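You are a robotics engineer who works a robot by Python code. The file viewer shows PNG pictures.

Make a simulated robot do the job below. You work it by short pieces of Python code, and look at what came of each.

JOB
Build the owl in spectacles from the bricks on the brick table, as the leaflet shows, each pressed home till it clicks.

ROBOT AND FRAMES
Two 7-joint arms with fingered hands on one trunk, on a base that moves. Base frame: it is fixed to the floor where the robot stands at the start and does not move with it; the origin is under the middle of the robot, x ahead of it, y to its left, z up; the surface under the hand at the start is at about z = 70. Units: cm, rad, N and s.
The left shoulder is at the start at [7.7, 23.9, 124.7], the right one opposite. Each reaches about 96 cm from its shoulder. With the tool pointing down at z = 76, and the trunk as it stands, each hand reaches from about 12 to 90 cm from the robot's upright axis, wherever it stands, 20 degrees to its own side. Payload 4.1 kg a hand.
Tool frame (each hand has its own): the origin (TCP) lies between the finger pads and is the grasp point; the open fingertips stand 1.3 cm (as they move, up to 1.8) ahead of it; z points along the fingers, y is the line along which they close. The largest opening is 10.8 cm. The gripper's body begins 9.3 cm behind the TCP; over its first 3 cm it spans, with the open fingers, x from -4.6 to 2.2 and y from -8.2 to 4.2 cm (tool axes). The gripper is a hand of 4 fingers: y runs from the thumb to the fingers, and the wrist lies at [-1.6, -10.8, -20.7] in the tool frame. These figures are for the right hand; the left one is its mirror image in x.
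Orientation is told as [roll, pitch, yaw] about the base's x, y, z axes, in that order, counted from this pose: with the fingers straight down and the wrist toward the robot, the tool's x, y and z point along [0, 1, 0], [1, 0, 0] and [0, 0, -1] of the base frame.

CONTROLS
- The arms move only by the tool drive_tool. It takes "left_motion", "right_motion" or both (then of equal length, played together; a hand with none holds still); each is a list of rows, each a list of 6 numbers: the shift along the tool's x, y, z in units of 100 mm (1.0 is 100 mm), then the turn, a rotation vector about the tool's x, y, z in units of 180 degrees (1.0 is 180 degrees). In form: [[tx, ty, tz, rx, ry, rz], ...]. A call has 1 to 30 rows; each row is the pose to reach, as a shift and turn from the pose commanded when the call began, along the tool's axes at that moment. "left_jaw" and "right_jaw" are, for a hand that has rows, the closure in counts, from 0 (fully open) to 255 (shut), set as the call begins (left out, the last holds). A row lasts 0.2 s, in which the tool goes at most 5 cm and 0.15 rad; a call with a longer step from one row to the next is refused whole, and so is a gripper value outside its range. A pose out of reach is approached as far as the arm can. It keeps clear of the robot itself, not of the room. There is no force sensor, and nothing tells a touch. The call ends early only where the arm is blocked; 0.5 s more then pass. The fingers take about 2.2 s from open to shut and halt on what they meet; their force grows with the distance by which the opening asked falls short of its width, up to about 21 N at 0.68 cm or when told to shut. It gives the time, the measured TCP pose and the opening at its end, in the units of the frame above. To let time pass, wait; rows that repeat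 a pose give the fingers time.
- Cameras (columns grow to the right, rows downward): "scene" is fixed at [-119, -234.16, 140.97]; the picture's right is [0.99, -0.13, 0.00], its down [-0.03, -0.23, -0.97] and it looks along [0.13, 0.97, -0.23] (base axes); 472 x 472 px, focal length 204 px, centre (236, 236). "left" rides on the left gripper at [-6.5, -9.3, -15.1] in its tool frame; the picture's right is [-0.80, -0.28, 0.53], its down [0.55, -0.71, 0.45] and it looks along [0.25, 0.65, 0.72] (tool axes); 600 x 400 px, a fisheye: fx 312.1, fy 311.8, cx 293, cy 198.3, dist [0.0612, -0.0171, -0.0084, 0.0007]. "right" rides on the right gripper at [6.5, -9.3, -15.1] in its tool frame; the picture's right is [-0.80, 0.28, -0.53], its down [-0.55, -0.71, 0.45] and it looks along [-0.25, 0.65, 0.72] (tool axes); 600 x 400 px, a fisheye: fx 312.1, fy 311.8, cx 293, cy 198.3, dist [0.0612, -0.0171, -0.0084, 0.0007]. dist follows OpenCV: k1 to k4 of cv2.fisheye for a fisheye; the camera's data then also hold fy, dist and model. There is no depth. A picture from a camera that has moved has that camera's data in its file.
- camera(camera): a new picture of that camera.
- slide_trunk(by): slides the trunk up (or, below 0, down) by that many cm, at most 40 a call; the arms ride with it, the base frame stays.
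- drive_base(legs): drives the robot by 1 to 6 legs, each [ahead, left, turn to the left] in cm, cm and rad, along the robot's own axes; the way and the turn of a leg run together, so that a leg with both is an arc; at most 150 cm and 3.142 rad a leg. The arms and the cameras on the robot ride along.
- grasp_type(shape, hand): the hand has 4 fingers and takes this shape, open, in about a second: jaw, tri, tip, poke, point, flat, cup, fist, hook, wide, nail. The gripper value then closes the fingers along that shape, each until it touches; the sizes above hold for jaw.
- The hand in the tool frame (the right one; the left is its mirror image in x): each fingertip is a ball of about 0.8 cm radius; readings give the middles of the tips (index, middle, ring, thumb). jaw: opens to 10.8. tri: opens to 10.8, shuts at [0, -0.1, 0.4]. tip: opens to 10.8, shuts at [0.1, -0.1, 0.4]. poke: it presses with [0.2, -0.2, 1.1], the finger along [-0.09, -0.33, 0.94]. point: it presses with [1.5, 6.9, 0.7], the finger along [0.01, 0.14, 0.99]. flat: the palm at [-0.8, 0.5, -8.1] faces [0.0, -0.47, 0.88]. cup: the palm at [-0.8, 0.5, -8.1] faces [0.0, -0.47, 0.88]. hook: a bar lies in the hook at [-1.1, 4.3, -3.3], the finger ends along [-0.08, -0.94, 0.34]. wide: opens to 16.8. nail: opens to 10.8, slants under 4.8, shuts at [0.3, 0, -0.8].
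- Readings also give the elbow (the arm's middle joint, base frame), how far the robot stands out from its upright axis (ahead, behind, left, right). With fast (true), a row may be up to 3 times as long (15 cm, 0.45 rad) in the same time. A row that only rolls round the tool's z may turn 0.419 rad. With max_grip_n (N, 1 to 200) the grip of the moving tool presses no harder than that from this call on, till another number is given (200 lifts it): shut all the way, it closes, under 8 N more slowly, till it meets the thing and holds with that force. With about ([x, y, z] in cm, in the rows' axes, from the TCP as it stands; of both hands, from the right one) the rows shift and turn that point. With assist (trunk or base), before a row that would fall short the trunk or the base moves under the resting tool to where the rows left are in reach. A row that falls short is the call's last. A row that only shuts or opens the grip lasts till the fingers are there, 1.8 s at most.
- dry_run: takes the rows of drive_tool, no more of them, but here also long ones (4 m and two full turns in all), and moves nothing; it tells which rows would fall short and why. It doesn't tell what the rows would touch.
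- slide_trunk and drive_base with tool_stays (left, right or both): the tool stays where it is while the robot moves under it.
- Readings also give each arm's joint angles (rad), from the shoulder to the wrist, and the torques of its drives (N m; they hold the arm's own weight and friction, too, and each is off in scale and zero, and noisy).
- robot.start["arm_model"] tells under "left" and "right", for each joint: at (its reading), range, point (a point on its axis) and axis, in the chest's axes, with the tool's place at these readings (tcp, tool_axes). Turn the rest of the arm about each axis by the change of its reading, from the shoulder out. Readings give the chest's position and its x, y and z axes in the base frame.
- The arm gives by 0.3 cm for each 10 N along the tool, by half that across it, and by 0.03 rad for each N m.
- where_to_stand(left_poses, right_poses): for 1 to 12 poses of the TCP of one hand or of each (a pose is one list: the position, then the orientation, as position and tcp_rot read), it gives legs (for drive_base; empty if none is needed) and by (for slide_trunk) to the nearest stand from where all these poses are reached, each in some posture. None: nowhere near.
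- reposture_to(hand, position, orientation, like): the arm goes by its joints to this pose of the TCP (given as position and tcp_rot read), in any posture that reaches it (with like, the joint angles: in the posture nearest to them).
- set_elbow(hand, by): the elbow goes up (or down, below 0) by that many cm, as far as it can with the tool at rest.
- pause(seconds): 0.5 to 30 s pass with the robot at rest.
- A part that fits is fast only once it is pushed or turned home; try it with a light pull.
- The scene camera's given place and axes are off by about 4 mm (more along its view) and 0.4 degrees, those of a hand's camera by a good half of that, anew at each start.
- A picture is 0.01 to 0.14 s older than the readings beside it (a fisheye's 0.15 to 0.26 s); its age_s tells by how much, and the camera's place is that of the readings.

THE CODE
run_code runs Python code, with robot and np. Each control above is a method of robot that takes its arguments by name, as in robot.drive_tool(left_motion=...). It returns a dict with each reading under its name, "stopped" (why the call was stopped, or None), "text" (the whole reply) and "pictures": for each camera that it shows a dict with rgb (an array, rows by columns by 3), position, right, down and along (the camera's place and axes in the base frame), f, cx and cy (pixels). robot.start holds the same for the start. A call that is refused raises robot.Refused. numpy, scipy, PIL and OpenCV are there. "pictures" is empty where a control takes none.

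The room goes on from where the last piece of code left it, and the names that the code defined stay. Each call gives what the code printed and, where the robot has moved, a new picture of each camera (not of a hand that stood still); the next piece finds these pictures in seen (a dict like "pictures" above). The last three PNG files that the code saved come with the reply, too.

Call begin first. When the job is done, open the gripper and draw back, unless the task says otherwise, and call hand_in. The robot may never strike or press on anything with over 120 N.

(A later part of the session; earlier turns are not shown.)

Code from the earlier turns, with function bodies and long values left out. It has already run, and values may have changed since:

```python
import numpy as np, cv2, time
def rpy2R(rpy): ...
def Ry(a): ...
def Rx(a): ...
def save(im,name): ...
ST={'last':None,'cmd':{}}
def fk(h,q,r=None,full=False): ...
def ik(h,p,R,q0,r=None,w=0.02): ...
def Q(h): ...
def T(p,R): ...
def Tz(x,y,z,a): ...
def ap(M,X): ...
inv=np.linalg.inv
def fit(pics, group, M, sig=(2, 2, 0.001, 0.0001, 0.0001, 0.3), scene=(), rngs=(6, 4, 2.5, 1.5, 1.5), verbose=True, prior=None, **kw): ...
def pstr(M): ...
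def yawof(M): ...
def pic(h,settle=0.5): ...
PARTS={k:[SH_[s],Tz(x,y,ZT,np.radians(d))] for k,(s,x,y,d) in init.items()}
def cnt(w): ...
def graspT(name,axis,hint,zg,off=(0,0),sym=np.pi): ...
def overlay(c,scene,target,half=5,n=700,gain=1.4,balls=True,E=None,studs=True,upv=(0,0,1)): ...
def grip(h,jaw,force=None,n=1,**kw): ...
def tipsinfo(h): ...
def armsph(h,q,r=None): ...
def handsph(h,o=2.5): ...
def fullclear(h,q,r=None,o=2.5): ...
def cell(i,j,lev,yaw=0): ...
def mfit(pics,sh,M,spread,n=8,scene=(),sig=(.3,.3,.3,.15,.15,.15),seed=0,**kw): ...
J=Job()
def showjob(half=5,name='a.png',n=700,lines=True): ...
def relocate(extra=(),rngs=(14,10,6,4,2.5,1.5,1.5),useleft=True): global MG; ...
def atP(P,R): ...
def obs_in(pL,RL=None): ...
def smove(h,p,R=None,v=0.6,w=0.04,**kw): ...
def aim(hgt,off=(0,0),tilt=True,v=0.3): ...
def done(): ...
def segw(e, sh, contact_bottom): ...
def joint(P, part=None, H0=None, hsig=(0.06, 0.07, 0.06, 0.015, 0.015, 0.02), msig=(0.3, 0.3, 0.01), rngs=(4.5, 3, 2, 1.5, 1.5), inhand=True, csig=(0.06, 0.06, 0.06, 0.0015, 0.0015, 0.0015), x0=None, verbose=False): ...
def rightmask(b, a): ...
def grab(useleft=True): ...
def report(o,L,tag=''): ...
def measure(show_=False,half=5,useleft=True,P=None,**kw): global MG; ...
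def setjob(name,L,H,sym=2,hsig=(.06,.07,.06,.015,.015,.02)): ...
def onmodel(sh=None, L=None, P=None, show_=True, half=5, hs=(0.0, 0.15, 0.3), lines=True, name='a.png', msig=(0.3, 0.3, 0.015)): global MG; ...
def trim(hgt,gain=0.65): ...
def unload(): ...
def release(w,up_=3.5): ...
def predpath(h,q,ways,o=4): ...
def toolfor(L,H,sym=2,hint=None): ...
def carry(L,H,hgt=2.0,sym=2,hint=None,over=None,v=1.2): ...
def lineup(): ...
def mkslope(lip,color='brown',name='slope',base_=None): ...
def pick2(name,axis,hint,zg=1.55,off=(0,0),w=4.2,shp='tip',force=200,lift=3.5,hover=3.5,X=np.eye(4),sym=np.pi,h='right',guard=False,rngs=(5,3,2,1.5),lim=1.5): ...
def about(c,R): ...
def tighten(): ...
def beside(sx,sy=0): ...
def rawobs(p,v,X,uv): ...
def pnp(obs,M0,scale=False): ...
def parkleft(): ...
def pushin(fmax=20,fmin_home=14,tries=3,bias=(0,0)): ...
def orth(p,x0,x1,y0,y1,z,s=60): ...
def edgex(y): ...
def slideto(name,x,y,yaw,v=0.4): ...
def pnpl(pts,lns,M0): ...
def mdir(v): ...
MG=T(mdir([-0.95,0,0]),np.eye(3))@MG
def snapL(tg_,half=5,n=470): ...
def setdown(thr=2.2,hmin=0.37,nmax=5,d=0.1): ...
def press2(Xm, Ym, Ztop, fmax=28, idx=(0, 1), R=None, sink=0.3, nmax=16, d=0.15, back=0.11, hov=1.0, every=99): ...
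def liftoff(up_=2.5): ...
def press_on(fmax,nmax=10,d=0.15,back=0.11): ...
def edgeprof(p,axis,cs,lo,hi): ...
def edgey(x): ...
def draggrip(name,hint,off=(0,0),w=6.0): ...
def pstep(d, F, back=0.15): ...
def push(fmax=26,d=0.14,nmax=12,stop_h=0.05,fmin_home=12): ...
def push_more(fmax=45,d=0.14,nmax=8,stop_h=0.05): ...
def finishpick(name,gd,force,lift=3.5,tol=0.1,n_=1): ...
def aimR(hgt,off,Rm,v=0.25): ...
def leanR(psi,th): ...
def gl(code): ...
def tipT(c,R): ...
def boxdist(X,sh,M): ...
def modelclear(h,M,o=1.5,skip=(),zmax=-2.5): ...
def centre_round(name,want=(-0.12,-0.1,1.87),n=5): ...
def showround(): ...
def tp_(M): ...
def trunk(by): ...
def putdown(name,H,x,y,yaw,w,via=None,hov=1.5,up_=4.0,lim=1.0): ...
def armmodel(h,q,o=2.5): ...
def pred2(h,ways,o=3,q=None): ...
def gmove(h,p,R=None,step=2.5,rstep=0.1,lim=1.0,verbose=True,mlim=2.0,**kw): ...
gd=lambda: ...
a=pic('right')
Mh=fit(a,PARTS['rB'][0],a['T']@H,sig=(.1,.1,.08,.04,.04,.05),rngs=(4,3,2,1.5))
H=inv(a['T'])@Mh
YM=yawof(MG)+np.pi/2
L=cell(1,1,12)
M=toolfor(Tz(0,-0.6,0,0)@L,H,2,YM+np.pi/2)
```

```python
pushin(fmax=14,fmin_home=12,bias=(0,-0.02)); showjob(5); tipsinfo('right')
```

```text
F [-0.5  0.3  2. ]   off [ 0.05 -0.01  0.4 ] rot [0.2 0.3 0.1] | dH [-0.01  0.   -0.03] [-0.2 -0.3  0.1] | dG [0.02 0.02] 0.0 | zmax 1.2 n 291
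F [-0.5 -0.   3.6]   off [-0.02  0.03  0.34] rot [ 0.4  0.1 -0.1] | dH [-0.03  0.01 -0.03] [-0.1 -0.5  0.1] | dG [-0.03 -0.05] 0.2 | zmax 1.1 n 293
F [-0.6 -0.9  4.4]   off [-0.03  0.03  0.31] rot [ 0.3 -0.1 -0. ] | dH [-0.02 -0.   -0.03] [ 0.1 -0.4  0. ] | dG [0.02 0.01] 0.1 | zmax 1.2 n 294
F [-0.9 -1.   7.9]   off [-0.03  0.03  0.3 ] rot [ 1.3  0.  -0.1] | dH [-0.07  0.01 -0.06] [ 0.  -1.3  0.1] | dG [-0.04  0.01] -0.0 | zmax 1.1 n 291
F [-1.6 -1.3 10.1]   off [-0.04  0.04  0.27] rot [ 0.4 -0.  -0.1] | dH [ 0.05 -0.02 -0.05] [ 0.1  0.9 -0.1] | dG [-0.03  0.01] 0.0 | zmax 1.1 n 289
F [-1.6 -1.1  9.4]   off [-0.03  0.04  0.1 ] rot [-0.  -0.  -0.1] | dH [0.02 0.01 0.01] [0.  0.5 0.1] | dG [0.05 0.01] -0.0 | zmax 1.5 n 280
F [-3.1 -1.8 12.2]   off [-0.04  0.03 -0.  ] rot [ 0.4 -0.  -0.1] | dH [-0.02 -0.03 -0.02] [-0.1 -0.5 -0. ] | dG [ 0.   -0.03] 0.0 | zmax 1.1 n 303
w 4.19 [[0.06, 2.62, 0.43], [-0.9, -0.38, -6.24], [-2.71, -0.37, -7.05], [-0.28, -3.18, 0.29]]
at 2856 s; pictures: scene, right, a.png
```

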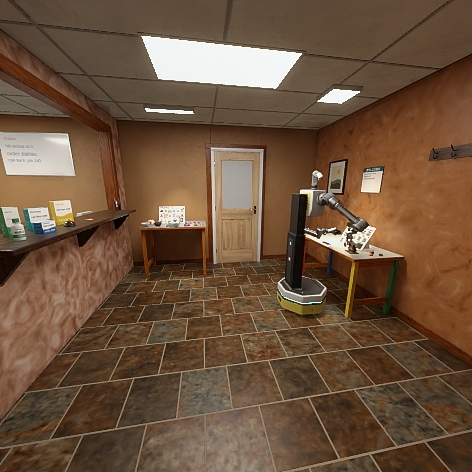

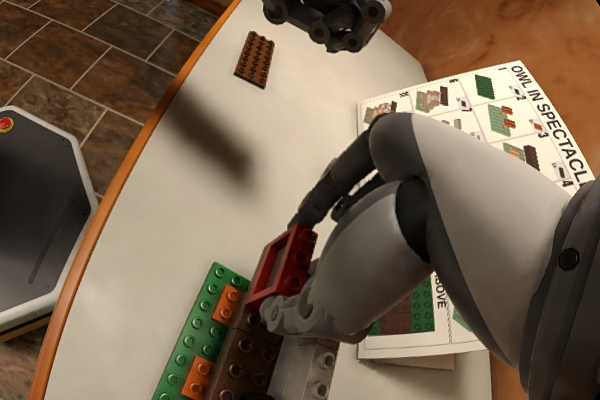

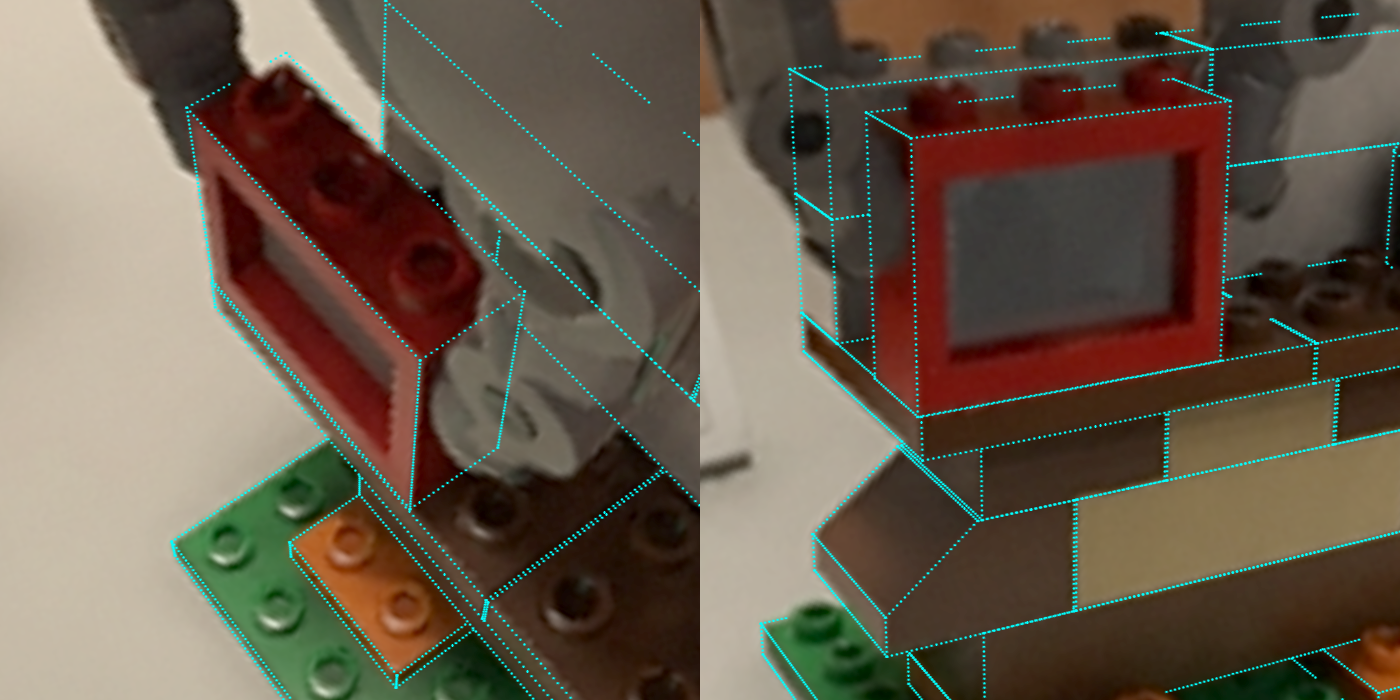

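```python
push_more(fmax=14,nmax=2,d=0.12,stop_h=-0.3)
release(5.8,up_=4.0)
onmodel(half=5,lines=False)
```

```text
F [-3.8 -1.6 14.2]   off [-0.03  0.04 -0.  ] rot [ 0.4 -0.  -0.1] | dH [-0.01 -0.02 -0.02] [ 0.  -0.1  0.1] | dG [ 0.01 -0.  ] 0.0 | zmax 1.0 n 306
unloaded [0.3 0.1 3.2]
  seat off [-0.01  0.    0.  ] rot [-0.3 -0.3 -0.1] | dH [-0.01  0.   -0.15] [-0.3 -0.3 -0.1] | dG [-0.07  0.01] -0.2 | zmax 1.2 n 318
   corner heights [ 0.01  0.02 -0.02 -0.01] [1339, 1342, 1339]
at 2865 s; pictures: scene, right, a.png
```

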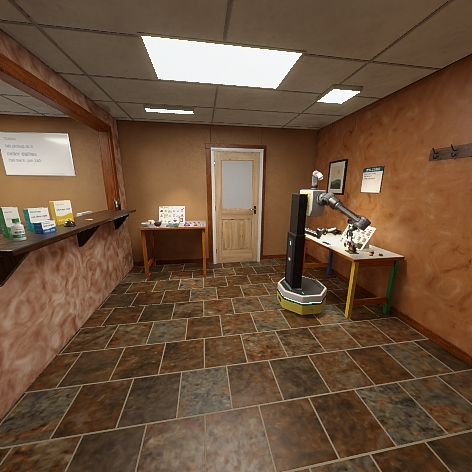

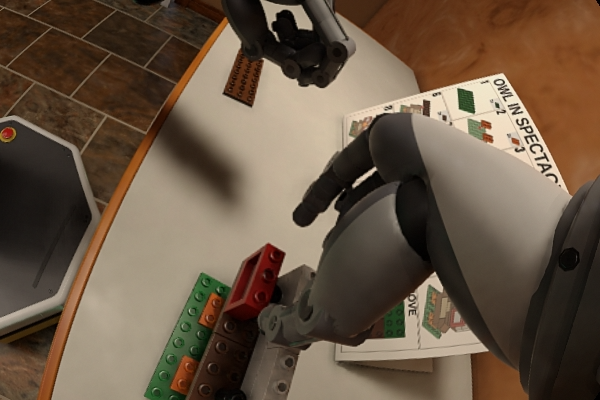

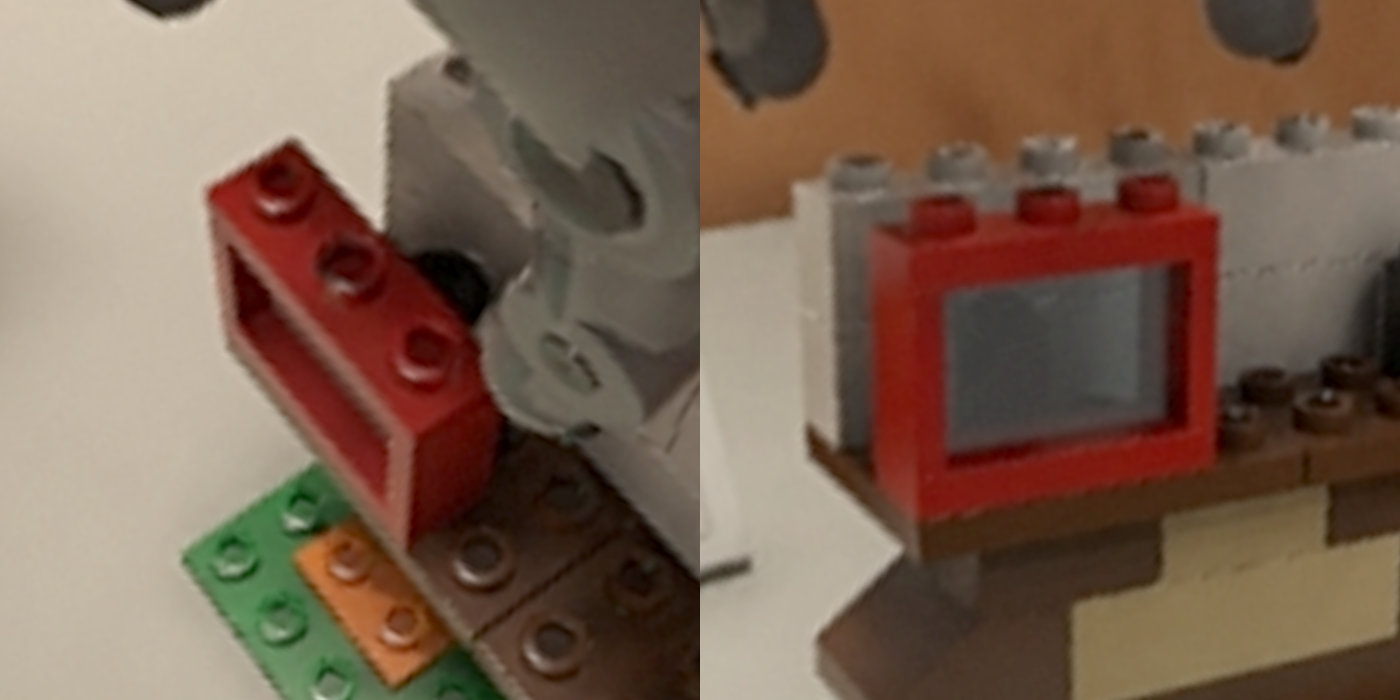

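```python
done()
parkleft()
grip('right',cnt(6.0),force=200,n=2)
g=graspT('rA','x',1.17,3.3)
pred2('right',[([40,-16,86],g[:3,:3]),(g[:3,3]+[0,0,4],g[:3,:3]),(g[:3,3],g[:3,:3])],o=3.8)
gmove('right',[40,-16,86],g[:3,:3])
H=pick2('rA','x',1.17,zg=3.3,w=6.0,shp='tip',force=15,hover=3.8,lift=3.0,guard=True)
a=pic('right'); print(pstr(H))
Mh=fit(a,PARTS['rA'][0],a['T']@H,sig=(.1,.1,.08,.04,.04,.05),rngs=(4,3,2,1.5)); H=inv(a['T'])@Mh; print(pstr(H))
save(overlay(a,[(PARTS['rA'][0],Mh)],Mh[:3,3]+[0,0,2],4,700,gain=1.8),'a.png')
```

```text
left [-0.82   1.171 -0.131  2.203 -0.476 -0.391  1.497]
[ 40 -16  86] [ 0.62  0.52 -1.09  2.    0.66 -1.09  0.22] 0.0 leaf,stand,wall,minz,model [14.9 16.1 40.7 94.4  1.7]
[ 47.1 -11.1  77.3] [ 0.7   0.32 -1.14  1.52  0.74 -0.86  0.04] 0.0 leaf,stand,wall,minz,model [ 4.4  8.9 33.5 93.6  7.6]
[ 47.1 -11.1  73.3] [ 0.67  0.28 -1.17  1.41  0.74 -0.77 -0.01] 0.0 leaf,stand,wall,minz,model [ 2.4  9.7 33.5 89.7  8.9]
Traceback (most recent call last):
  File "code282", line 6, in <module>
    gmove('right',[40,-16,86],g[:3,:3])
    ~~~~~^^^^^^^^^^^^^^^^^^^^^^^^^^^^^^
  File "code262", line 6, in gmove
    if min(c[:3])<lim or e>0.5 or c[4]<mlim or c[3]<73: raise Short('predicted clearance %s at %s q %s'%(np.round(c,1),pp.round(1),q.round(2)))
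                                                        ^^^^^^^^^^^^^^^^^^^^^^^^^^^^^^^^^^^^^^^^^^^^^^^^^^^^^^^^^^^^^^^^^^^^^^^^^^^^^^^^^^^^^^^
Short: predicted clearance [17.5 18.5 43.3 99.4  1.7] at [ 37.9 -27.4  85. ] q [ 0.58  0.83 -1.08  2.11  0.95 -0.92 -0.11]
at 2871 s; pictures: scene, left
```

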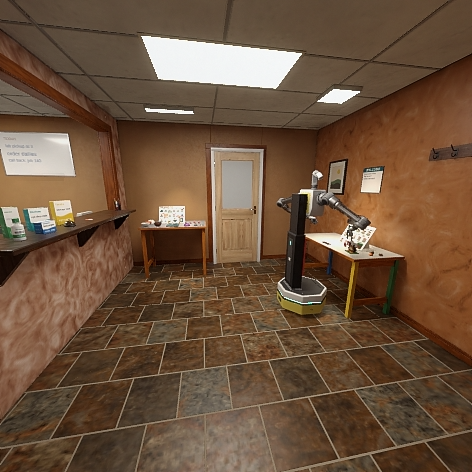

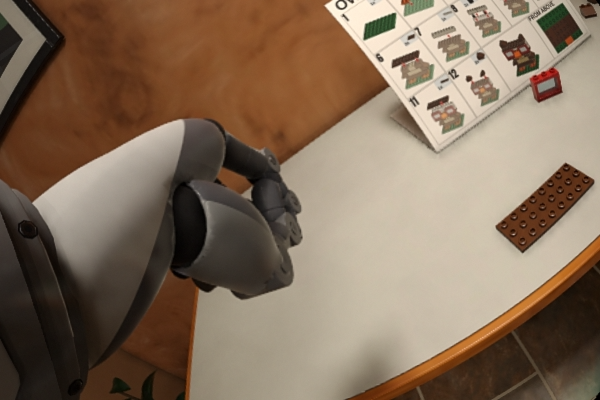

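```python
smove('right',ST['cmd']['right'][0]+[0,0,2.2],v=1.0)
gmove('right',[40,-16,86.5],g[:3,:3])
H=pick2('rA','x',1.17,zg=3.3,w=6.0,shp='tip',force=15,hover=3.8,lift=3.0,guard=True)
a=pic('right'); print(pstr(H))
Mh=fit(a,PARTS['rA'][0],a['T']@H,sig=(.1,.1,.08,.04,.04,.05),rngs=(4,3,2,1.5)); H=inv(a['T'])@Mh; print(pstr(H))
save(overlay(a,[(PARTS['rA'][0],Mh)],Mh[:3,3]+[0,0,2],4,700,gain=1.8),'a.png')
```

```text
right [ 39.97 -16.03  86.2 ] [ 0.628  0.529 -1.103  2.019  0.658 -1.094  0.239] [15.8 16.5 41.  94.7  8.6]
right [ 46.8  -11.03  76.99] [ 0.691  0.326 -1.154  1.534  0.721 -0.857  0.059] [ 5.1  9.3 33.9 93.4 11.5]
fit [47.214 -10.931 70.000 | -0.0 0.0 71.07] n 192 med 0.13 sd [0.006 0.008 0.001 0.    0.    0.003]
right [ 47.41 -10.94  73.3 ] [ 0.707  0.297 -1.196  1.401  0.817 -0.752 -0.087] [ 2.9  9.8 33.5 89.7  9.2]
grasp err [ 0.03 -0.08  0.1 ]
w 4.13 [[-0.01, 2.58, 0.38], [-0.95, -0.35, -6.27], [-2.66, -0.55, -7.15], [-0.31, -3.28, 0.35]]
[-0.044 -0.400 3.200 | -179.8 -0.2 89.92]
fit [47.357 -11.199 73.102 | 0.1 0.6 71.11] n 103 med 0.12 sd [0.034 0.038 0.064 0.008 0.008 0.005]
[-0.164 -0.284 3.196 | -179.7 -0.8 89.78]
at 2890 s; pictures: scene, right, a.png
```

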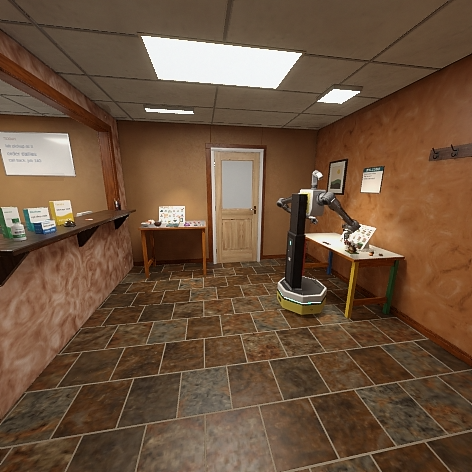

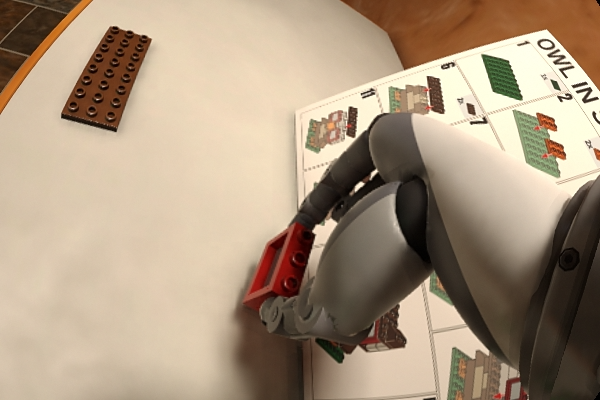

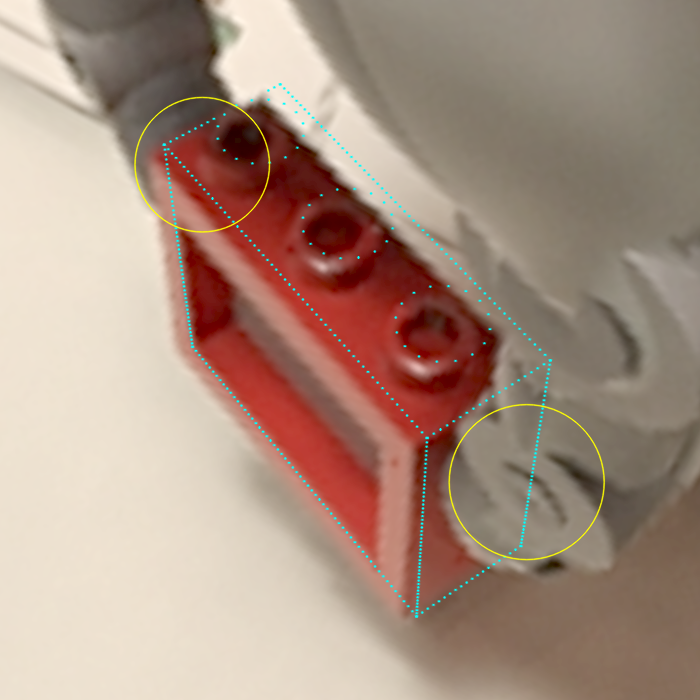

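```python
Mh=mfit([a],PARTS['rA'][0],a['T']@T([0.2,0,0],np.eye(3))@H,spread=(.08,.08,.03,.02,.02,.03),n=8,sig=(.15,.15,.06,.04,.04,.05)); H=inv(a['T'])@Mh; print(pstr(H))
save(overlay(a,[(PARTS['rA'][0],Mh)],Mh[:3,3]+[0,0,2],4,500,gain=1.8),'b.png')
YM=yawof(MG)+np.pi/2
L=cell(6,1,12)
gmove('right',[42,-13,82]); gmove('right',[36,-18,87.5])
M=toolfor(Tz(0,-0.6,0,0)@L,H,2,YM+np.pi/2); print(pstr(M))
gmove('right',[M[0,3],M[1,3],87.5],M[:3,:3],step=2.0,rstep=0.08)
obs_in([34.5,M[1,3]+15.5,85])
P=relocate(rngs=(6,4,2.5,1.5,1.5))
carry(Tz(0,-0.6,0,0)@L,H,hgt=2.6,sym=2,hint=YM+np.pi/2,over=3.6)
setjob('rA',L,H,2,hsig=(0.08,0.07,0.06,0.02,0.025,0.02)); measure(True,5)
```

```text
fit [47.423 -11.147 73.003 | -2.9 0.8 71.02] n 139 med 0.18 sd [0.029 0.035 0.05  0.008 0.004 0.004]
[-0.209 -0.214 3.295 | 177.3 -1.1 89.86]
right [ 41.84 -13.04  81.9 ] [ 0.656  0.445 -1.148  1.824  0.696 -0.976  0.115] [12.  13.8 39.  93.9  9.9]
right [ 35.9  -17.96  87.5 ] [ 0.602  0.613 -1.131  2.164  0.656 -1.101  0.237] [20.  20.8 45.1 95.1  7.6]
[35.547 -37.522 80.984 | 179.0 -2.7 171.25]
right [ 35.46 -37.65  87.43] [ 0.579  1.145 -1.059  2.22   1.3   -0.784 -0.367] [ 21.4  24.5  46.3 103.4   4.8]
left [ 34.64 -22.14  84.88] [-0.138  0.283 -0.939  1.7   -1.721 -0.632  1.841] [-6.58, 12.9, 92.23] [20.5 23.9 49.1 78.7]
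model moved [ 0.   -0.02 -0.  ] -0.4 [39.142 -34.197 70.000 | 0.0 -0.0 -99.01]
right [ 35.37 -37.65  83.45] [ 0.536  1.091 -1.091  2.147  1.241 -0.747 -0.398]
   off [ 0.17 -0.93  2.61] rot [-2.4  0.9  0.4] | dH [ 0.2  -0.04 -0.04] [-0.6  2.5 -0.8] | dG [0.02 0.  ] 0.2 | zmax 1.5 n 290
at 2914 s; pictures: scene, right, left, b.png, a.png
```

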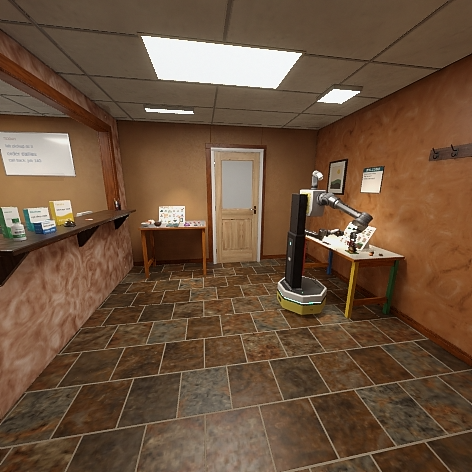

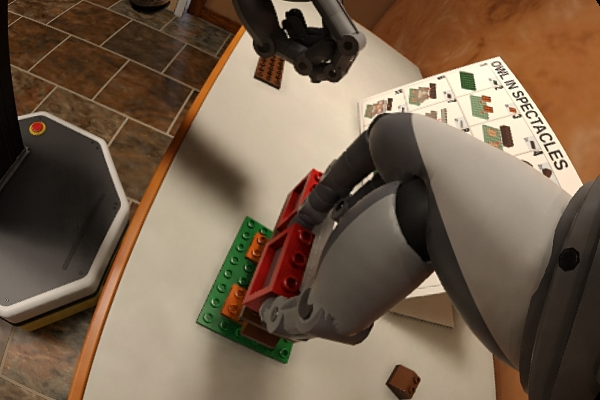

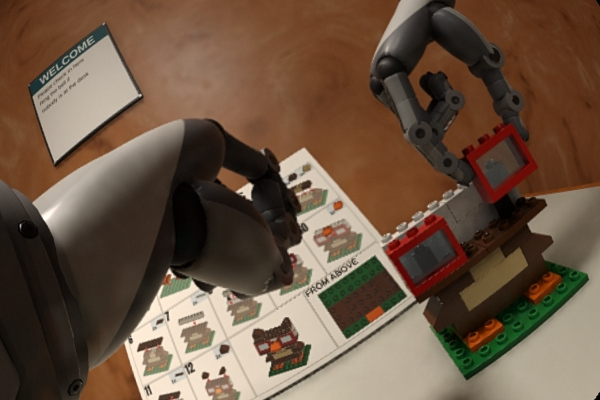

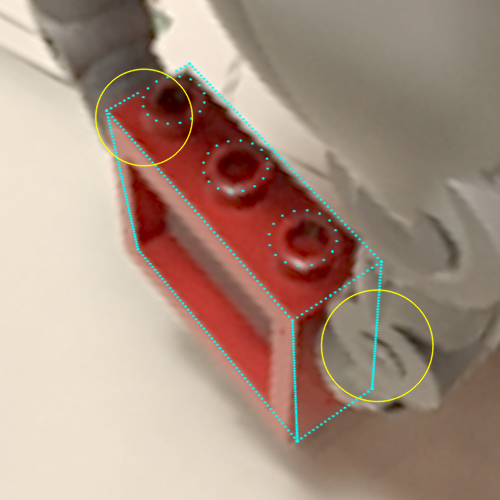

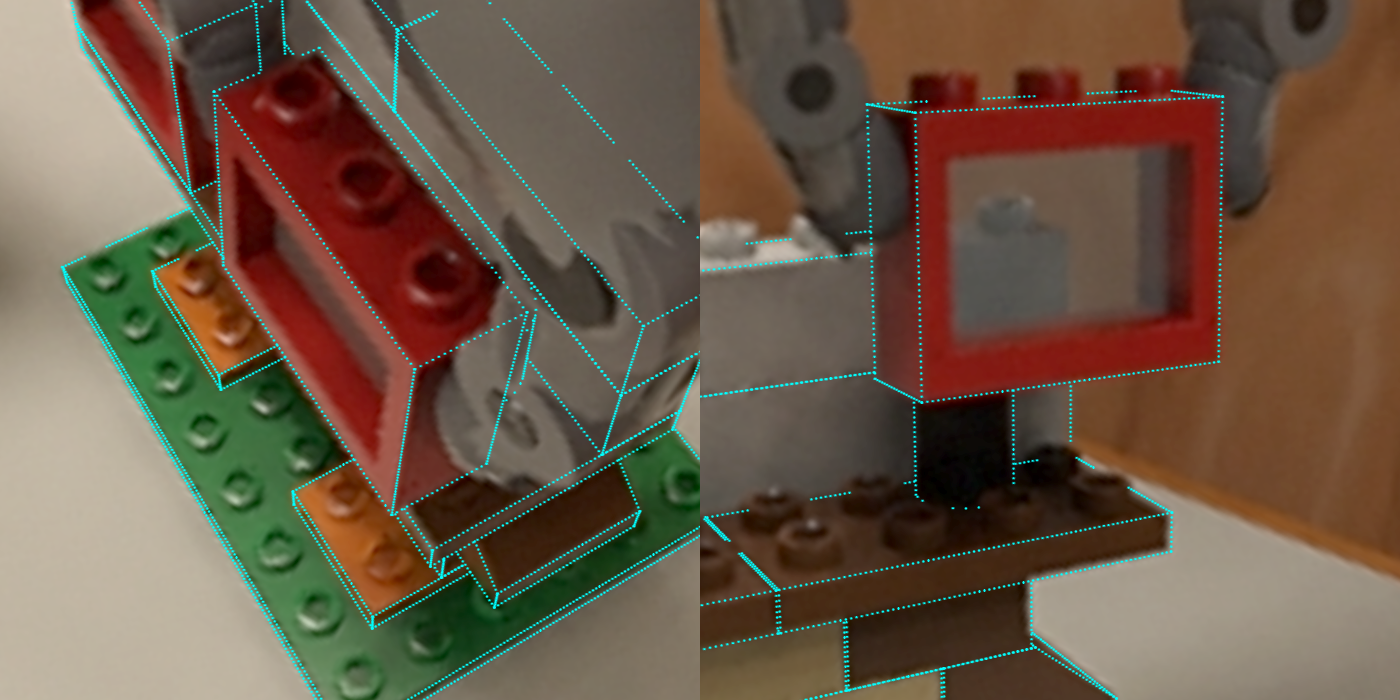

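```python
J.H0=J.H; aim(2.5,(0,-0.5)); measure(); tighten(); J.hsig=(0.04,0.04,0.04,0.015,0.015,0.012)
beside(0,-1); showjob(5)
```

```text
off [-0.   -0.59  2.53] rot [-0.5 -0.1  0. ] | dH [ 0.03 -0.02 -0.05] [-0.1  0.2 -0.1] | dG [0.01 0.04] -0.0 | zmax 1.4 n 302
   off [ 0.04 -0.32  1.58] rot [-0.1 -0.1  0. ] | dH [-0.    0.01  0.02] [ 0.1 -0.  -0. ] | dG [ 0.01 -0.05] 0.0 | zmax 1.2 n 305
   off [-0.03 -0.19  0.65] rot [0.4 0.1 0. ] | dH [ 0.   -0.01 -0.01] [-0.  -0.   0.1] | dG [-0.02  0.04] 0.0 | zmax 1.4 n 307
   off [ 0.03 -0.01  0.63] rot [-0.2  0.1  0.1] | dH [ 0. -0. -0.] [-0.  -0.1 -0. ] | dG [-0.01 -0.03] -0.0 | zmax 1.4 n 296
at 2921 s; pictures: scene, right, a.png
```

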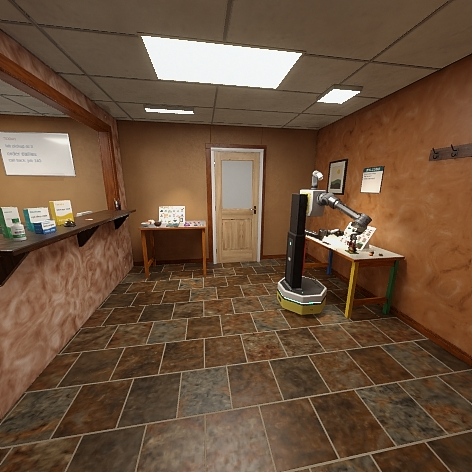

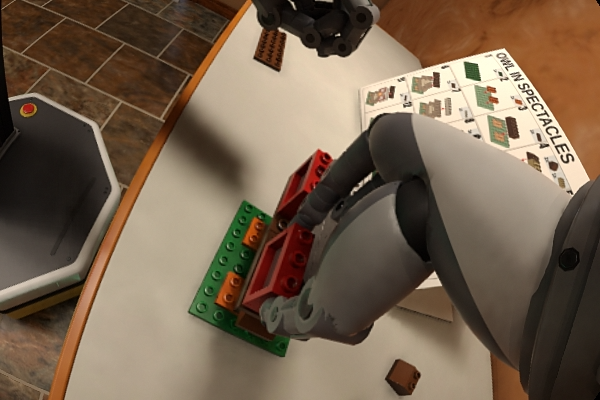

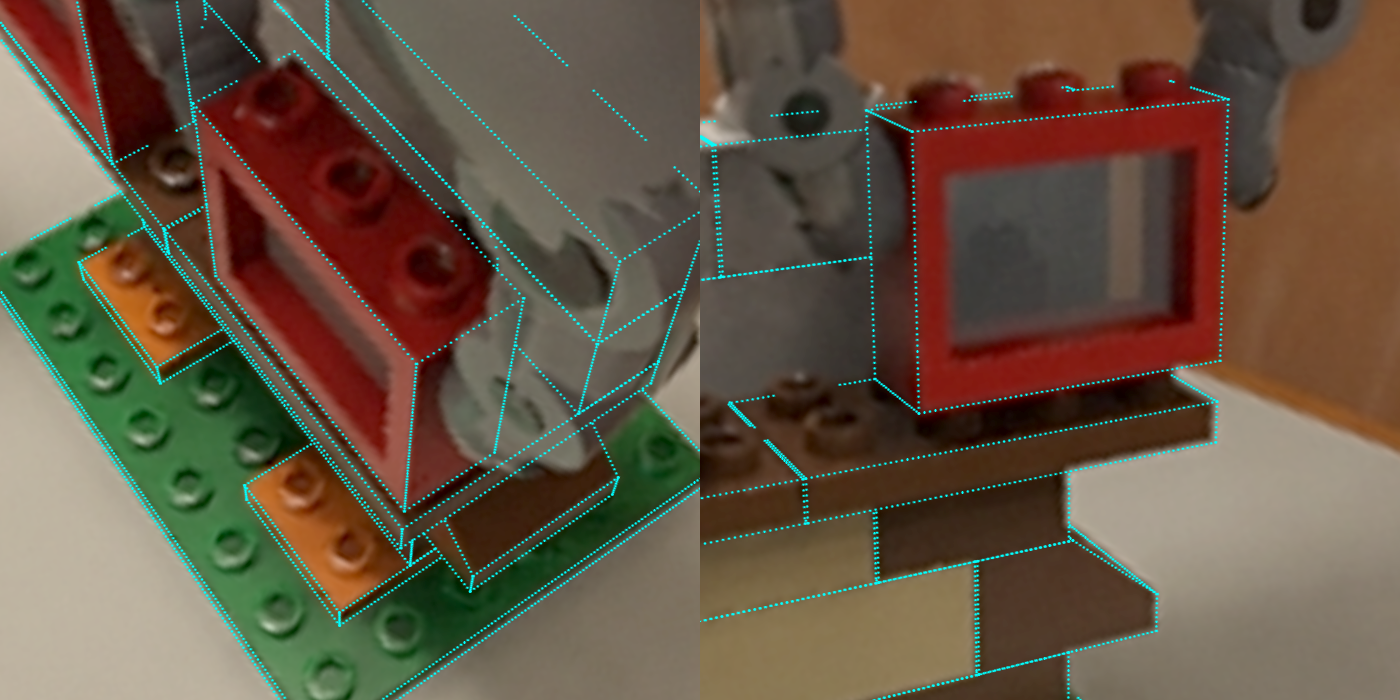

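```python
pushin(fmax=14,fmin_home=12,bias=(0,-0.02)); showjob(5); tipsinfo('right')
```

```text
F [ 0.   0.1 -0.3]   off [-0.04 -0.01  0.44] rot [-0.1  0.1  0.1] | dH [-0. -0. -0.] [ 0.  -0.1 -0. ] | dG [-0.    0.03] 0.0 | zmax 1.6 n 290
F [ 0.2 -0.1  0.4]   off [-0.01  0.05  0.37] rot [0.3 0.  0.3] | dH [-0.03 -0.    0.  ] [ 0.  -0.5 -0. ] | dG [-0.02  0.07] -0.2 | zmax 1.8 n 293
F [-0.1 -0.8  3.2]   off [-0.02  0.05  0.33] rot [ 0.  -0.   0.3] | dH [-0.02 -0.   -0.  ] [-0.  -0.1 -0. ] | dG [ 0.02 -0.04] -0.0 | zmax 1.5 n 306
F [-0.5  0.1  4.8]   off [-0.01  0.05  0.32] rot [-0.2 -0.   0.2] | dH [-0.    0.01 -0.01] [0.1 0.1 0. ] | dG [0.01 0.01] -0.0 | zmax 1.4 n 301
F [-0.6  0.3  6.3]   off [-0.01  0.06  0.29] rot [-0.6  0.1  0.3] | dH [ 0.03 -0.   -0.08] [ 0.1  0.5 -0.1] | dG [-0.03 -0.02] -0.0 | zmax 1.6 n 293
F [-0.3  0.2  7.1]   off [-0.01  0.05  0.28] rot [ 0.6 -0.   0.3] | dH [-0.03 -0.01 -0.03] [ 0.1 -1.1 -0.1] | dG [-0. -0.] 0.0 | zmax 1.6 n 310
F [-0.4 -0.8  6.8]   off [-0.01  0.06  0.06] rot [-0.2 -0.4  0.6] | dH [ 0.03 -0.02  0.  ] [ 0.3  0.7 -0.2] | dG [0.05 0.05] 0.0 | zmax 1.4 n 307
F [-0.5 -0.1  8.5]   off [ 0.01  0.05 -0.01] rot [ 0.5 -0.2  0.7] | dH [-0.03  0.01  0.01] [-0.2 -0.6 -0. ] | dG [-0.03 -0.03] 0.0 | zmax 1.4 n 273
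F [-0.1  0.1  9.5]   off [ 0.02  0.07 -0.02] rot [ 0.4 -0.2  0.8] | dH [0.02 0.01 0.03] [ 0.1  0.  -0.4] | dG [-0.03  0.  ] -0.1 | zmax 1.5 n 247
F [-1.6 -0.4 12.8]   off [ 0.01  0.03 -0.02] rot [ 0.6 -0.1  0.8] | dH [-0.04 -0.01 -0.05] [-0.2 -0.1  0. ] | dG [ 0.05 -0.05] 0.1 | zmax 1.2 n 275
w 4.16 [[0.17, 2.56, 0.36], [-0.95, -0.35, -6.27], [-2.66, -0.55, -7.15], [-0.27, -3.23, 0.29]]
at 2944 s; pictures: scene, right, a.png
```

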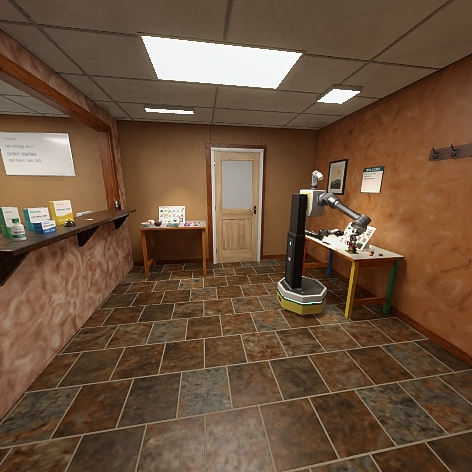

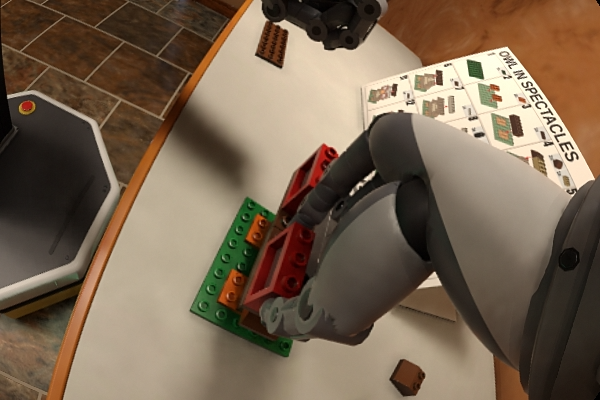

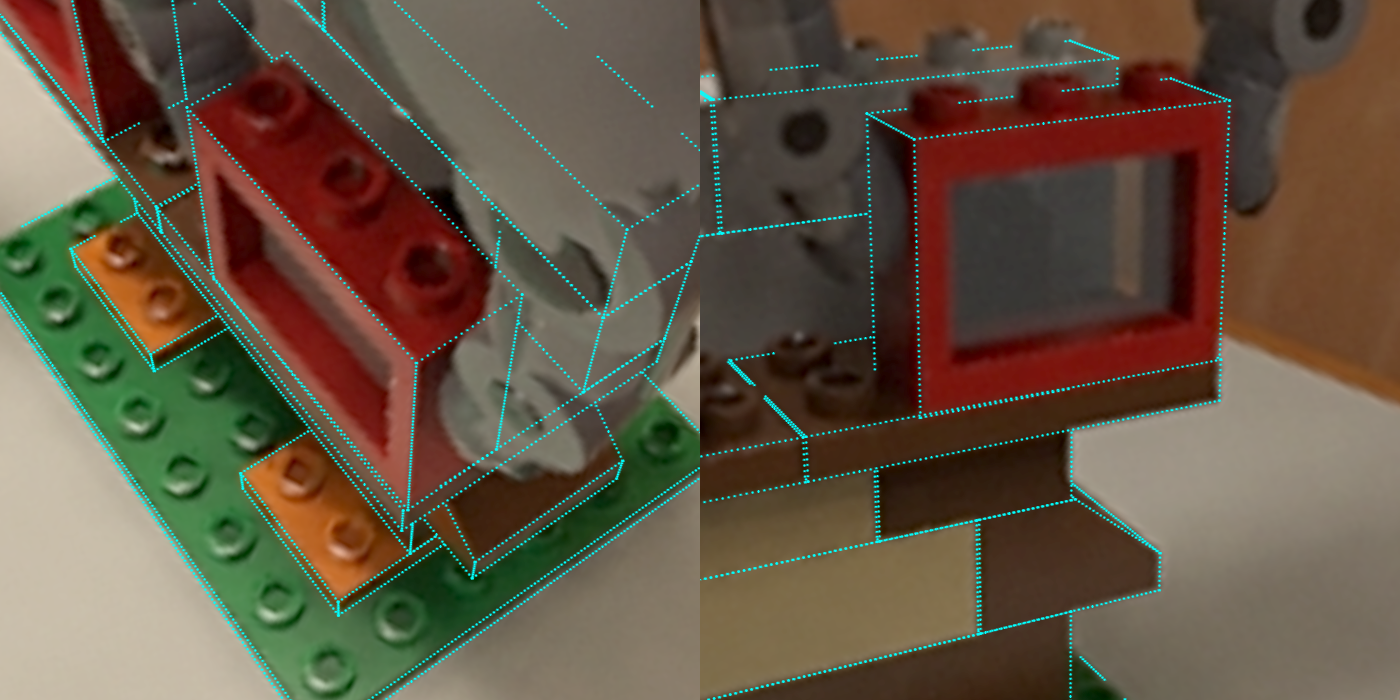

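```python
push_more(fmax=14,nmax=2,d=0.12,stop_h=-0.3)
release(5.7,up_=4.5)
onmodel(half=7,lines=False)
```

```text
F [-4.1 -0.7 16.2]   off [ 0.01  0.03 -0.03] rot [0.6 0.  0.8] | dH [ 0.01  0.   -0.03] [-0.1  0.   0.1] | dG [ 0.   -0.01] -0.1 | zmax 1.2 n 249
unloaded [ 0.7 -0.5  3.1]
  seat off [ 0.    0.   -0.01] rot [0.  0.4 0.1] | dH [ 0.    0.   -0.16] [0.  0.4 0.1] | dG [-0.12  0.09] 0.3 | zmax 1.1 n 292
   corner heights [-0.02 -0.02  0.01  0.01] [1821, 1822, 1754]
at 2954 s; pictures: scene, right, a.png
```

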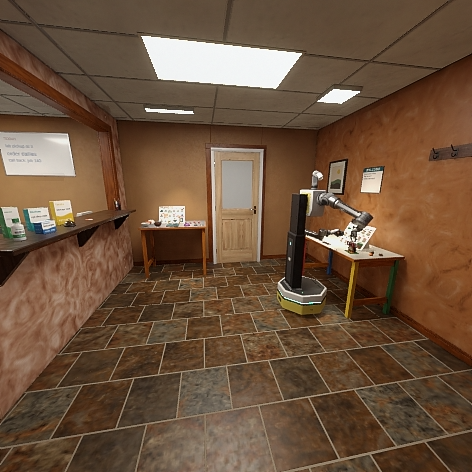

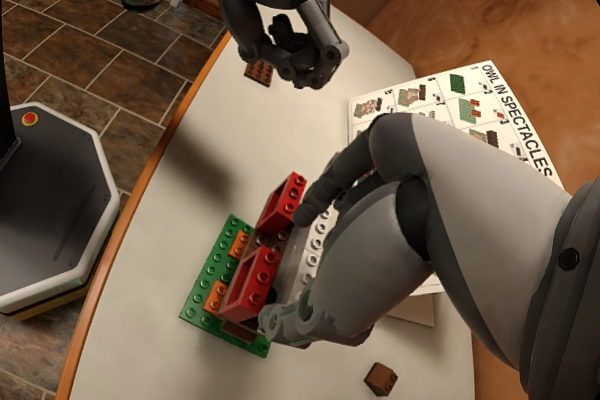

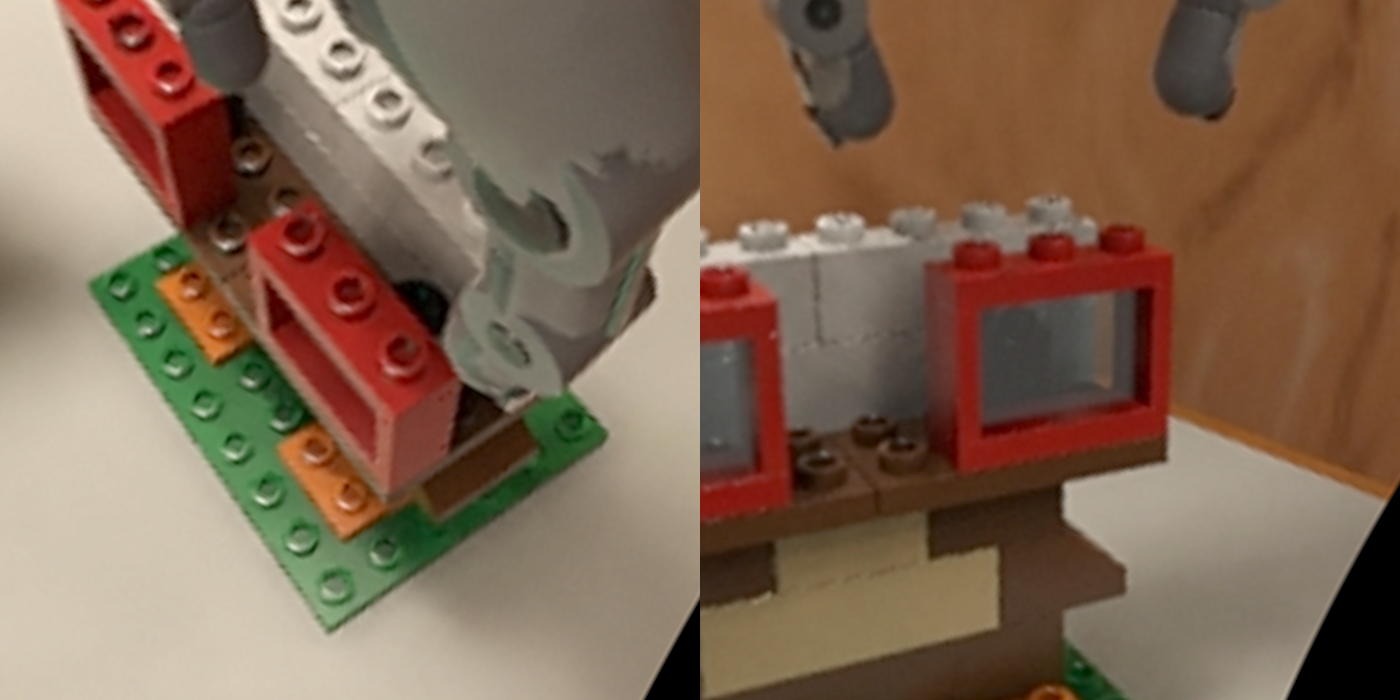

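```python
done()
smove('right',ST['cmd']['right'][0]+[0,0,2],v=1.0)
YM=yawof(MG)+np.pi/2
def beakT(M,th,x=0.85,z=0.82):
    R=rpy2R([0,0,yawof(M)-np.pi/2])@Ry(-th); return T(ap(M,[x,0,z])-R@np.array([-0.02,0,0.34]),R)
L=cell(3.5,0.5,12,-np.pi/2)
for th in (0.55,0.7,0.85):
    g=beakT(PARTS['beak'][1],th); M=beakT(MG@L,th); print('th',th,modelclear('right',g,o=3,skip=('beak',)),modelclear('right',M,o=2.2,skip=('beak',)))
    pred2('right',[([48,-49,86],g[:3,:3]),(g[:3,3]+[0,0,4],g[:3,:3]),(g[:3,3],g[:3,:3]),([45,-50,80],g[:3,:3]),([28,-48,80],M[:3,:3]),(M[:3,3]+[-4,0,0.6],M[:3,:3]),(M[:3,3],M[:3,:3])],o=2.2)
def leftT(lean,tip=np.array([0,5.0,0.4]),Z=10.8,roll=0.0):
    R=rpy2R([0,0,YM-np.pi/2])@Ry(-lean)@Rx(roll); return T(ap(MG,np.array([0,-2.4,Z]))-R@tip,R)
for lean in (0.2,0.4):
    M=leftT(lean); print('left',lean,M[:3,3].round(1),M[:3,2].round(2))
    q,e=ik('left',M[:3,3],M[:3,:3],np.array([0.6,0.6,1.1,1.9,-1.0,-0.8,0.2])); print(q.round(2),round(e,2),np.round(fullclear('left',q,o=4),1))
print(Q('left'))
```

```text
th 0.55 (3.7, 's3', 1.7) (0.6, 'rB', 9.3)
[ 48 -49  86] [ 0.3   1.11 -0.86  2.02  0.59 -0.54 -0.33] 0.0 leaf,stand,wall,minz,model [15.6 22.9 37.2 98.3  3.6]
[ 51.1 -46.6  75.1] [ 0.33  0.87 -0.94  1.68  0.54 -0.42 -0.44] 0.0 leaf,stand,wall,minz,model [ 8.9 21.3 34.  87.9  5.4]
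[ 51.1 -46.6  71.1] [ 0.33  0.81 -0.97  1.56  0.54 -0.34 -0.48] 0.0 leaf,stand,wall,minz,model [ 8.2 21.9 34.  84.1  4.8]
[ 45 -50  80] [ 0.18  1.05 -0.86  1.94  0.49 -0.45 -0.37] 0.0 leaf,stand,wall,minz,model [ 9.9 23.2 35.6 86.2  4.1]
[ 28 -48  80] [-0.23  1.16 -0.8   2.22  0.25 -0.36 -0.42] 0.0 leaf,stand,wall,minz,model [17.7 28.2 43.1 92.5  2.8]
[ 30.9 -33.5  79.4] [-0.05  0.78 -0.94  2.22  0.1  -0.74 -0.4 ] 0.0 leaf,stand,wall,minz,model [21.3 30.1 54.4 91.6  3.8]
[ 34.9 -33.5  78.8] [ 0.05  0.77 -0.94  2.14  0.19 -0.72 -0.41] 0.0 leaf,stand,wall,minz,model [17.4 26.2 50.4 91.4 -0.2]
th 0.7 (3.4, 'wB', 1.4) (1.0, 'rB', 9.0)
[ 48 -49  86] [ 0.18  1.03 -0.77  2.02  0.34 -0.52 -0.32] 0.0 leaf,stand,wall,minz,model [15.6 23.  37.1 95.7  3.6]
[ 51.  -46.6  75.1] [ 0.21  0.79 -0.84  1.67  0.28 -0.37 -0.42] 0.0 leaf,stand,wall,minz,model [ 8.9 21.6 34.  85.2  3.8]
[ 51.  -46.6  71.1] [ 0.21  0.73 -0.85  1.54  0.27 -0.29 -0.46] 0.0 leaf,stand,wall,minz,model [ 8.1 22.2 34.  81.4  3.4]
[ 45 -50  80] [ 0.06  0.96 -0.76  1.92  0.25 -0.42 -0.37] 0.0 leaf,stand,wall,minz,model [ 9.8 23.6 35.6 83.5  3.1]
[ 28 -48  80] [-0.35  1.05 -0.71  2.18  0.04 -0.28 -0.45] 0.0 leaf,stand,wall,minz,model [17.7 28.4 43.  90.   2.7]
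[ 30.8 -33.5  79.3] [-0.16  0.71 -0.89  2.18 -0.08 -0.65 -0.48] 0.0 leaf,stand,wall,minz,model [21.3 31.1 54.4 89.8  3.8]
[ 34.8 -33.5  78.7] [-0.06  0.7  -0.89  2.11 -0.01 -0.64 -0.47] 0.0 leaf,stand,wall,minz,model [17.4 27.3 50.4 89.2 -0.2]
th 0.85 (2.2, 'w18', 1.0) (1.4, 'rB', 8.7)
[ 48 -49  86] [ 0.07  0.94 -0.7   1.99  0.11 -0.48 -0.35] 0.0 leaf,stand,wall,minz,model [15.6 23.1 37.1 93.   3.6]
[ 51.  -46.6  75. ] [ 0.11  0.69 -0.73  1.62  0.04 -0.3  -0.44] 0.0 leaf,stand,wall,minz,model [ 8.8 22.  34.  82.4  2.4]
[ 51.  -46.6  71. ] [ 0.11  0.62 -0.72  1.49  0.02 -0.2  -0.48] 0.0 leaf,stand,wall,minz,model [ 8.  22.6 34.  78.6  2.2]
[ 45 -50  80] [-0.04  0.85 -0.67  1.89  0.03 -0.35 -0.4 ] 0.0 leaf,stand,wall,minz,model [ 9.8 24.  35.5 80.8  2.1]
[ 28 -48  80] [-0.45  0.93 -0.62  2.11 -0.14 -0.18 -0.49] 0.0 leaf,stand,wall,minz,model [17.7 28.6 43.  87.2  2.7]
[ 30.8 -33.5  79.3] [-0.27  0.63 -0.84  2.12 -0.26 -0.51 -0.54] 0.0 leaf,stand,wall,minz,model [21.3 31.1 54.4 87.2  3.8]
[ 34.8 -33.5  78.7] [-0.17  0.62 -0.84  2.05 -0.19 -0.51 -0.53] 0.0 leaf,stand,wall,minz,model [17.4 27.6 50.4 86.6 -0.2]
left 0.2 [ 37.5 -28.8  81.2] [-0.2   0.03 -0.98]
[ 1.44 -0.35  2.52  1.5  -0.98 -1.77  2.95] 27.75 [14.5 15.8 38.9 89.4]
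left 0.4 [ 37.6 -28.8  81.2] [-0.38  0.06 -0.92]
[ 1.46 -0.35  2.52  1.56 -1.07 -1.81  2.95] 31.24 [16.2 17.2 39.8 91.1]
[-0.14   0.283 -0.939  1.702 -1.717 -0.628  1.838]
at 2954 s; pictures: scene, right
```

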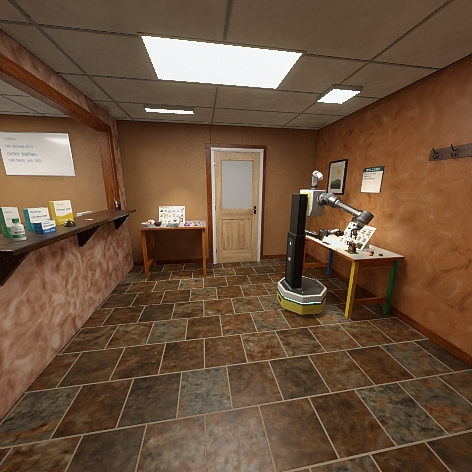

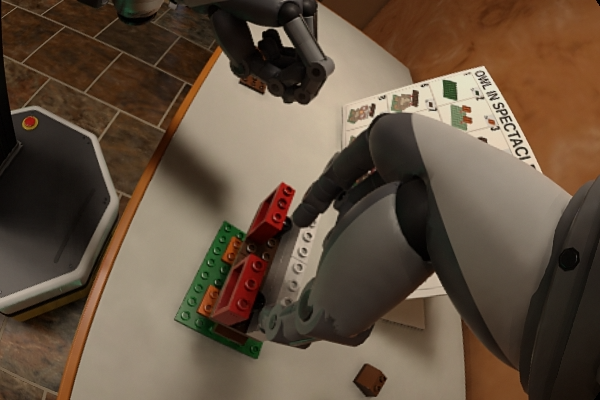

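```python
parkleft()
for lean in (0.0,0.2,0.4):
  for roll in (0,):
    M=leftT(lean,roll=roll); print('left',lean,M[:3,3].round(1),M[:3,2].round(2),M[:3,1].round(2))
    q=pred2('left',[([34,0,90],[0,0,-0.9]),([37,-18,88],M[:3,:3]),(M[:3,3]+[0,0,5],M[:3,:3]),(M[:3,3],M[:3,:3])],o=4)
def handgap(qL,qR,oL=4,oR=2.2):
    X=[];
    for h,q,o in (('left',qL,oL),('right',qR,oR)):
        p,R=fk(h,q); C1,r1=handsph(h,o); C2,r2=armsph(h,q,None); X.append((np.vstack([C1@R.T+p,C2]),np.r_[r1,r2]))
    D=np.linalg.norm(X[0][0][:,None]-X[1][0][None],axis=2)-X[0][1][:,None]-X[1][1][None]; i,j=np.unravel_index(D.argmin(),D.shape); return round(float(D.min()),1),int(i),int(j)
for th in (0.55,0.7):
  M=beakT(MG@L,th); qR,e=ik('right',M[:3,3],M[:3,:3],np.array([0.05,0.77,-0.94,2.14,0.19,-0.72,-0.41]))
  for lean in (0.0,0.2,0.4):
    ML=leftT(lean); qL,e=ik('left',ML[:3,3],ML[:3,:3],q); print(th,lean,round(e,2),handgap(qL,qR))
```

```text
left [-0.836  1.173 -0.112  2.206 -0.466 -0.38   1.492]
left 0.0 [ 37.4 -28.8  81.2] [ 0.  0. -1.] [-0.15 -0.99  0.  ]
[34  0 90] [ 0.56  1.23 -1.24  2.39  0.51 -0.77  0.62] 0.0 leaf,stand,wall,minz,model [20.8 22.1 46.2 97.6 23.6]
[ 37 -18  88] [ 1.09  0.78 -1.53  2.06  1.27 -0.68 -0.25] 0.0 leaf,stand,wall,minz,model [ 19.4  20.8  40.8 104.2   6.3]
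[ 37.4 -28.8  86.2] [ 1.11  0.5  -1.52  1.87  1.19 -0.72 -0.13] 0.0 leaf,stand,wall,minz,model [ 18.4  20.6  40.7 102.5   3.1]
[ 37.4 -28.8  81.2] [ 1.05  0.45 -1.56  1.76  1.17 -0.66 -0.2 ] 0.0 leaf,stand,wall,minz,model [16.  19.4 40.7 97.5  0.4]
left 0.2 [ 37.5 -28.8  81.2] [-0.2   0.03 -0.98] [-0.15 -0.99  0.  ]
[34  0 90] [ 0.56  1.23 -1.24  2.39  0.51 -0.77  0.62] 0.0 leaf,stand,wall,minz,model [20.8 22.1 46.2 97.6 23.6]
[ 37 -18  88] [ 1.08  0.72 -1.41  1.92  1.63 -0.83 -0.44] 0.0 leaf,stand,wall,minz,model [ 19.   19.4  36.9 103.2   6.3]
[ 37.5 -28.8  86.2] [ 1.12  0.45 -1.44  1.72  1.56 -0.82 -0.34] 0.0 leaf,stand,wall,minz,model [ 17.9  18.7  36.6 101.5   3.1]
[ 37.5 -28.8  81.2] [ 1.06  0.4  -1.47  1.61  1.55 -0.79 -0.43] 0.0 leaf,stand,wall,minz,model [15.5 15.9 36.7 96.4  0.4]
left 0.4 [ 37.6 -28.8  81.2] [-0.38  0.06 -0.92] [-0.15 -0.99  0.  ]
[34  0 90] [ 0.56  1.23 -1.24  2.39  0.51 -0.77  0.62] 0.0 leaf,stand,wall,minz,model [20.8 22.1 46.2 97.6 23.6]
[ 37 -18  88] [ 1.05  0.64 -1.31  1.74  1.85 -1.03 -0.54] 0.0 leaf,stand,wall,minz,model [ 15.1  17.2  33.3 101.5   6.4]
[ 37.6 -28.8  86.2] [ 1.1   0.38 -1.33  1.52  1.8  -1.   -0.48] 0.0 leaf,stand,wall,minz,model [14.  15.7 32.9 99.7  3.1]
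[ 37.6 -28.8  81.2] [ 1.04  0.32 -1.35  1.4   1.79 -0.99 -0.58] 0.0 leaf,stand,wall,minz,model [11.6 12.  33.  94.7  0.3]
0.55 0.0 0.0 (-0.7, 4, 5)
0.55 0.2 0.0 (0.5, 4, 5)
0.55 0.4 0.0 (1.5, 2, 5)
0.7 0.0 0.0 (0.4, 4, 5)
0.7 0.2 0.0 (1.6, 4, 5)
0.7 0.4 0.0 (2.0, 0, 0)
at 2959 s; pictures: scene, left
```

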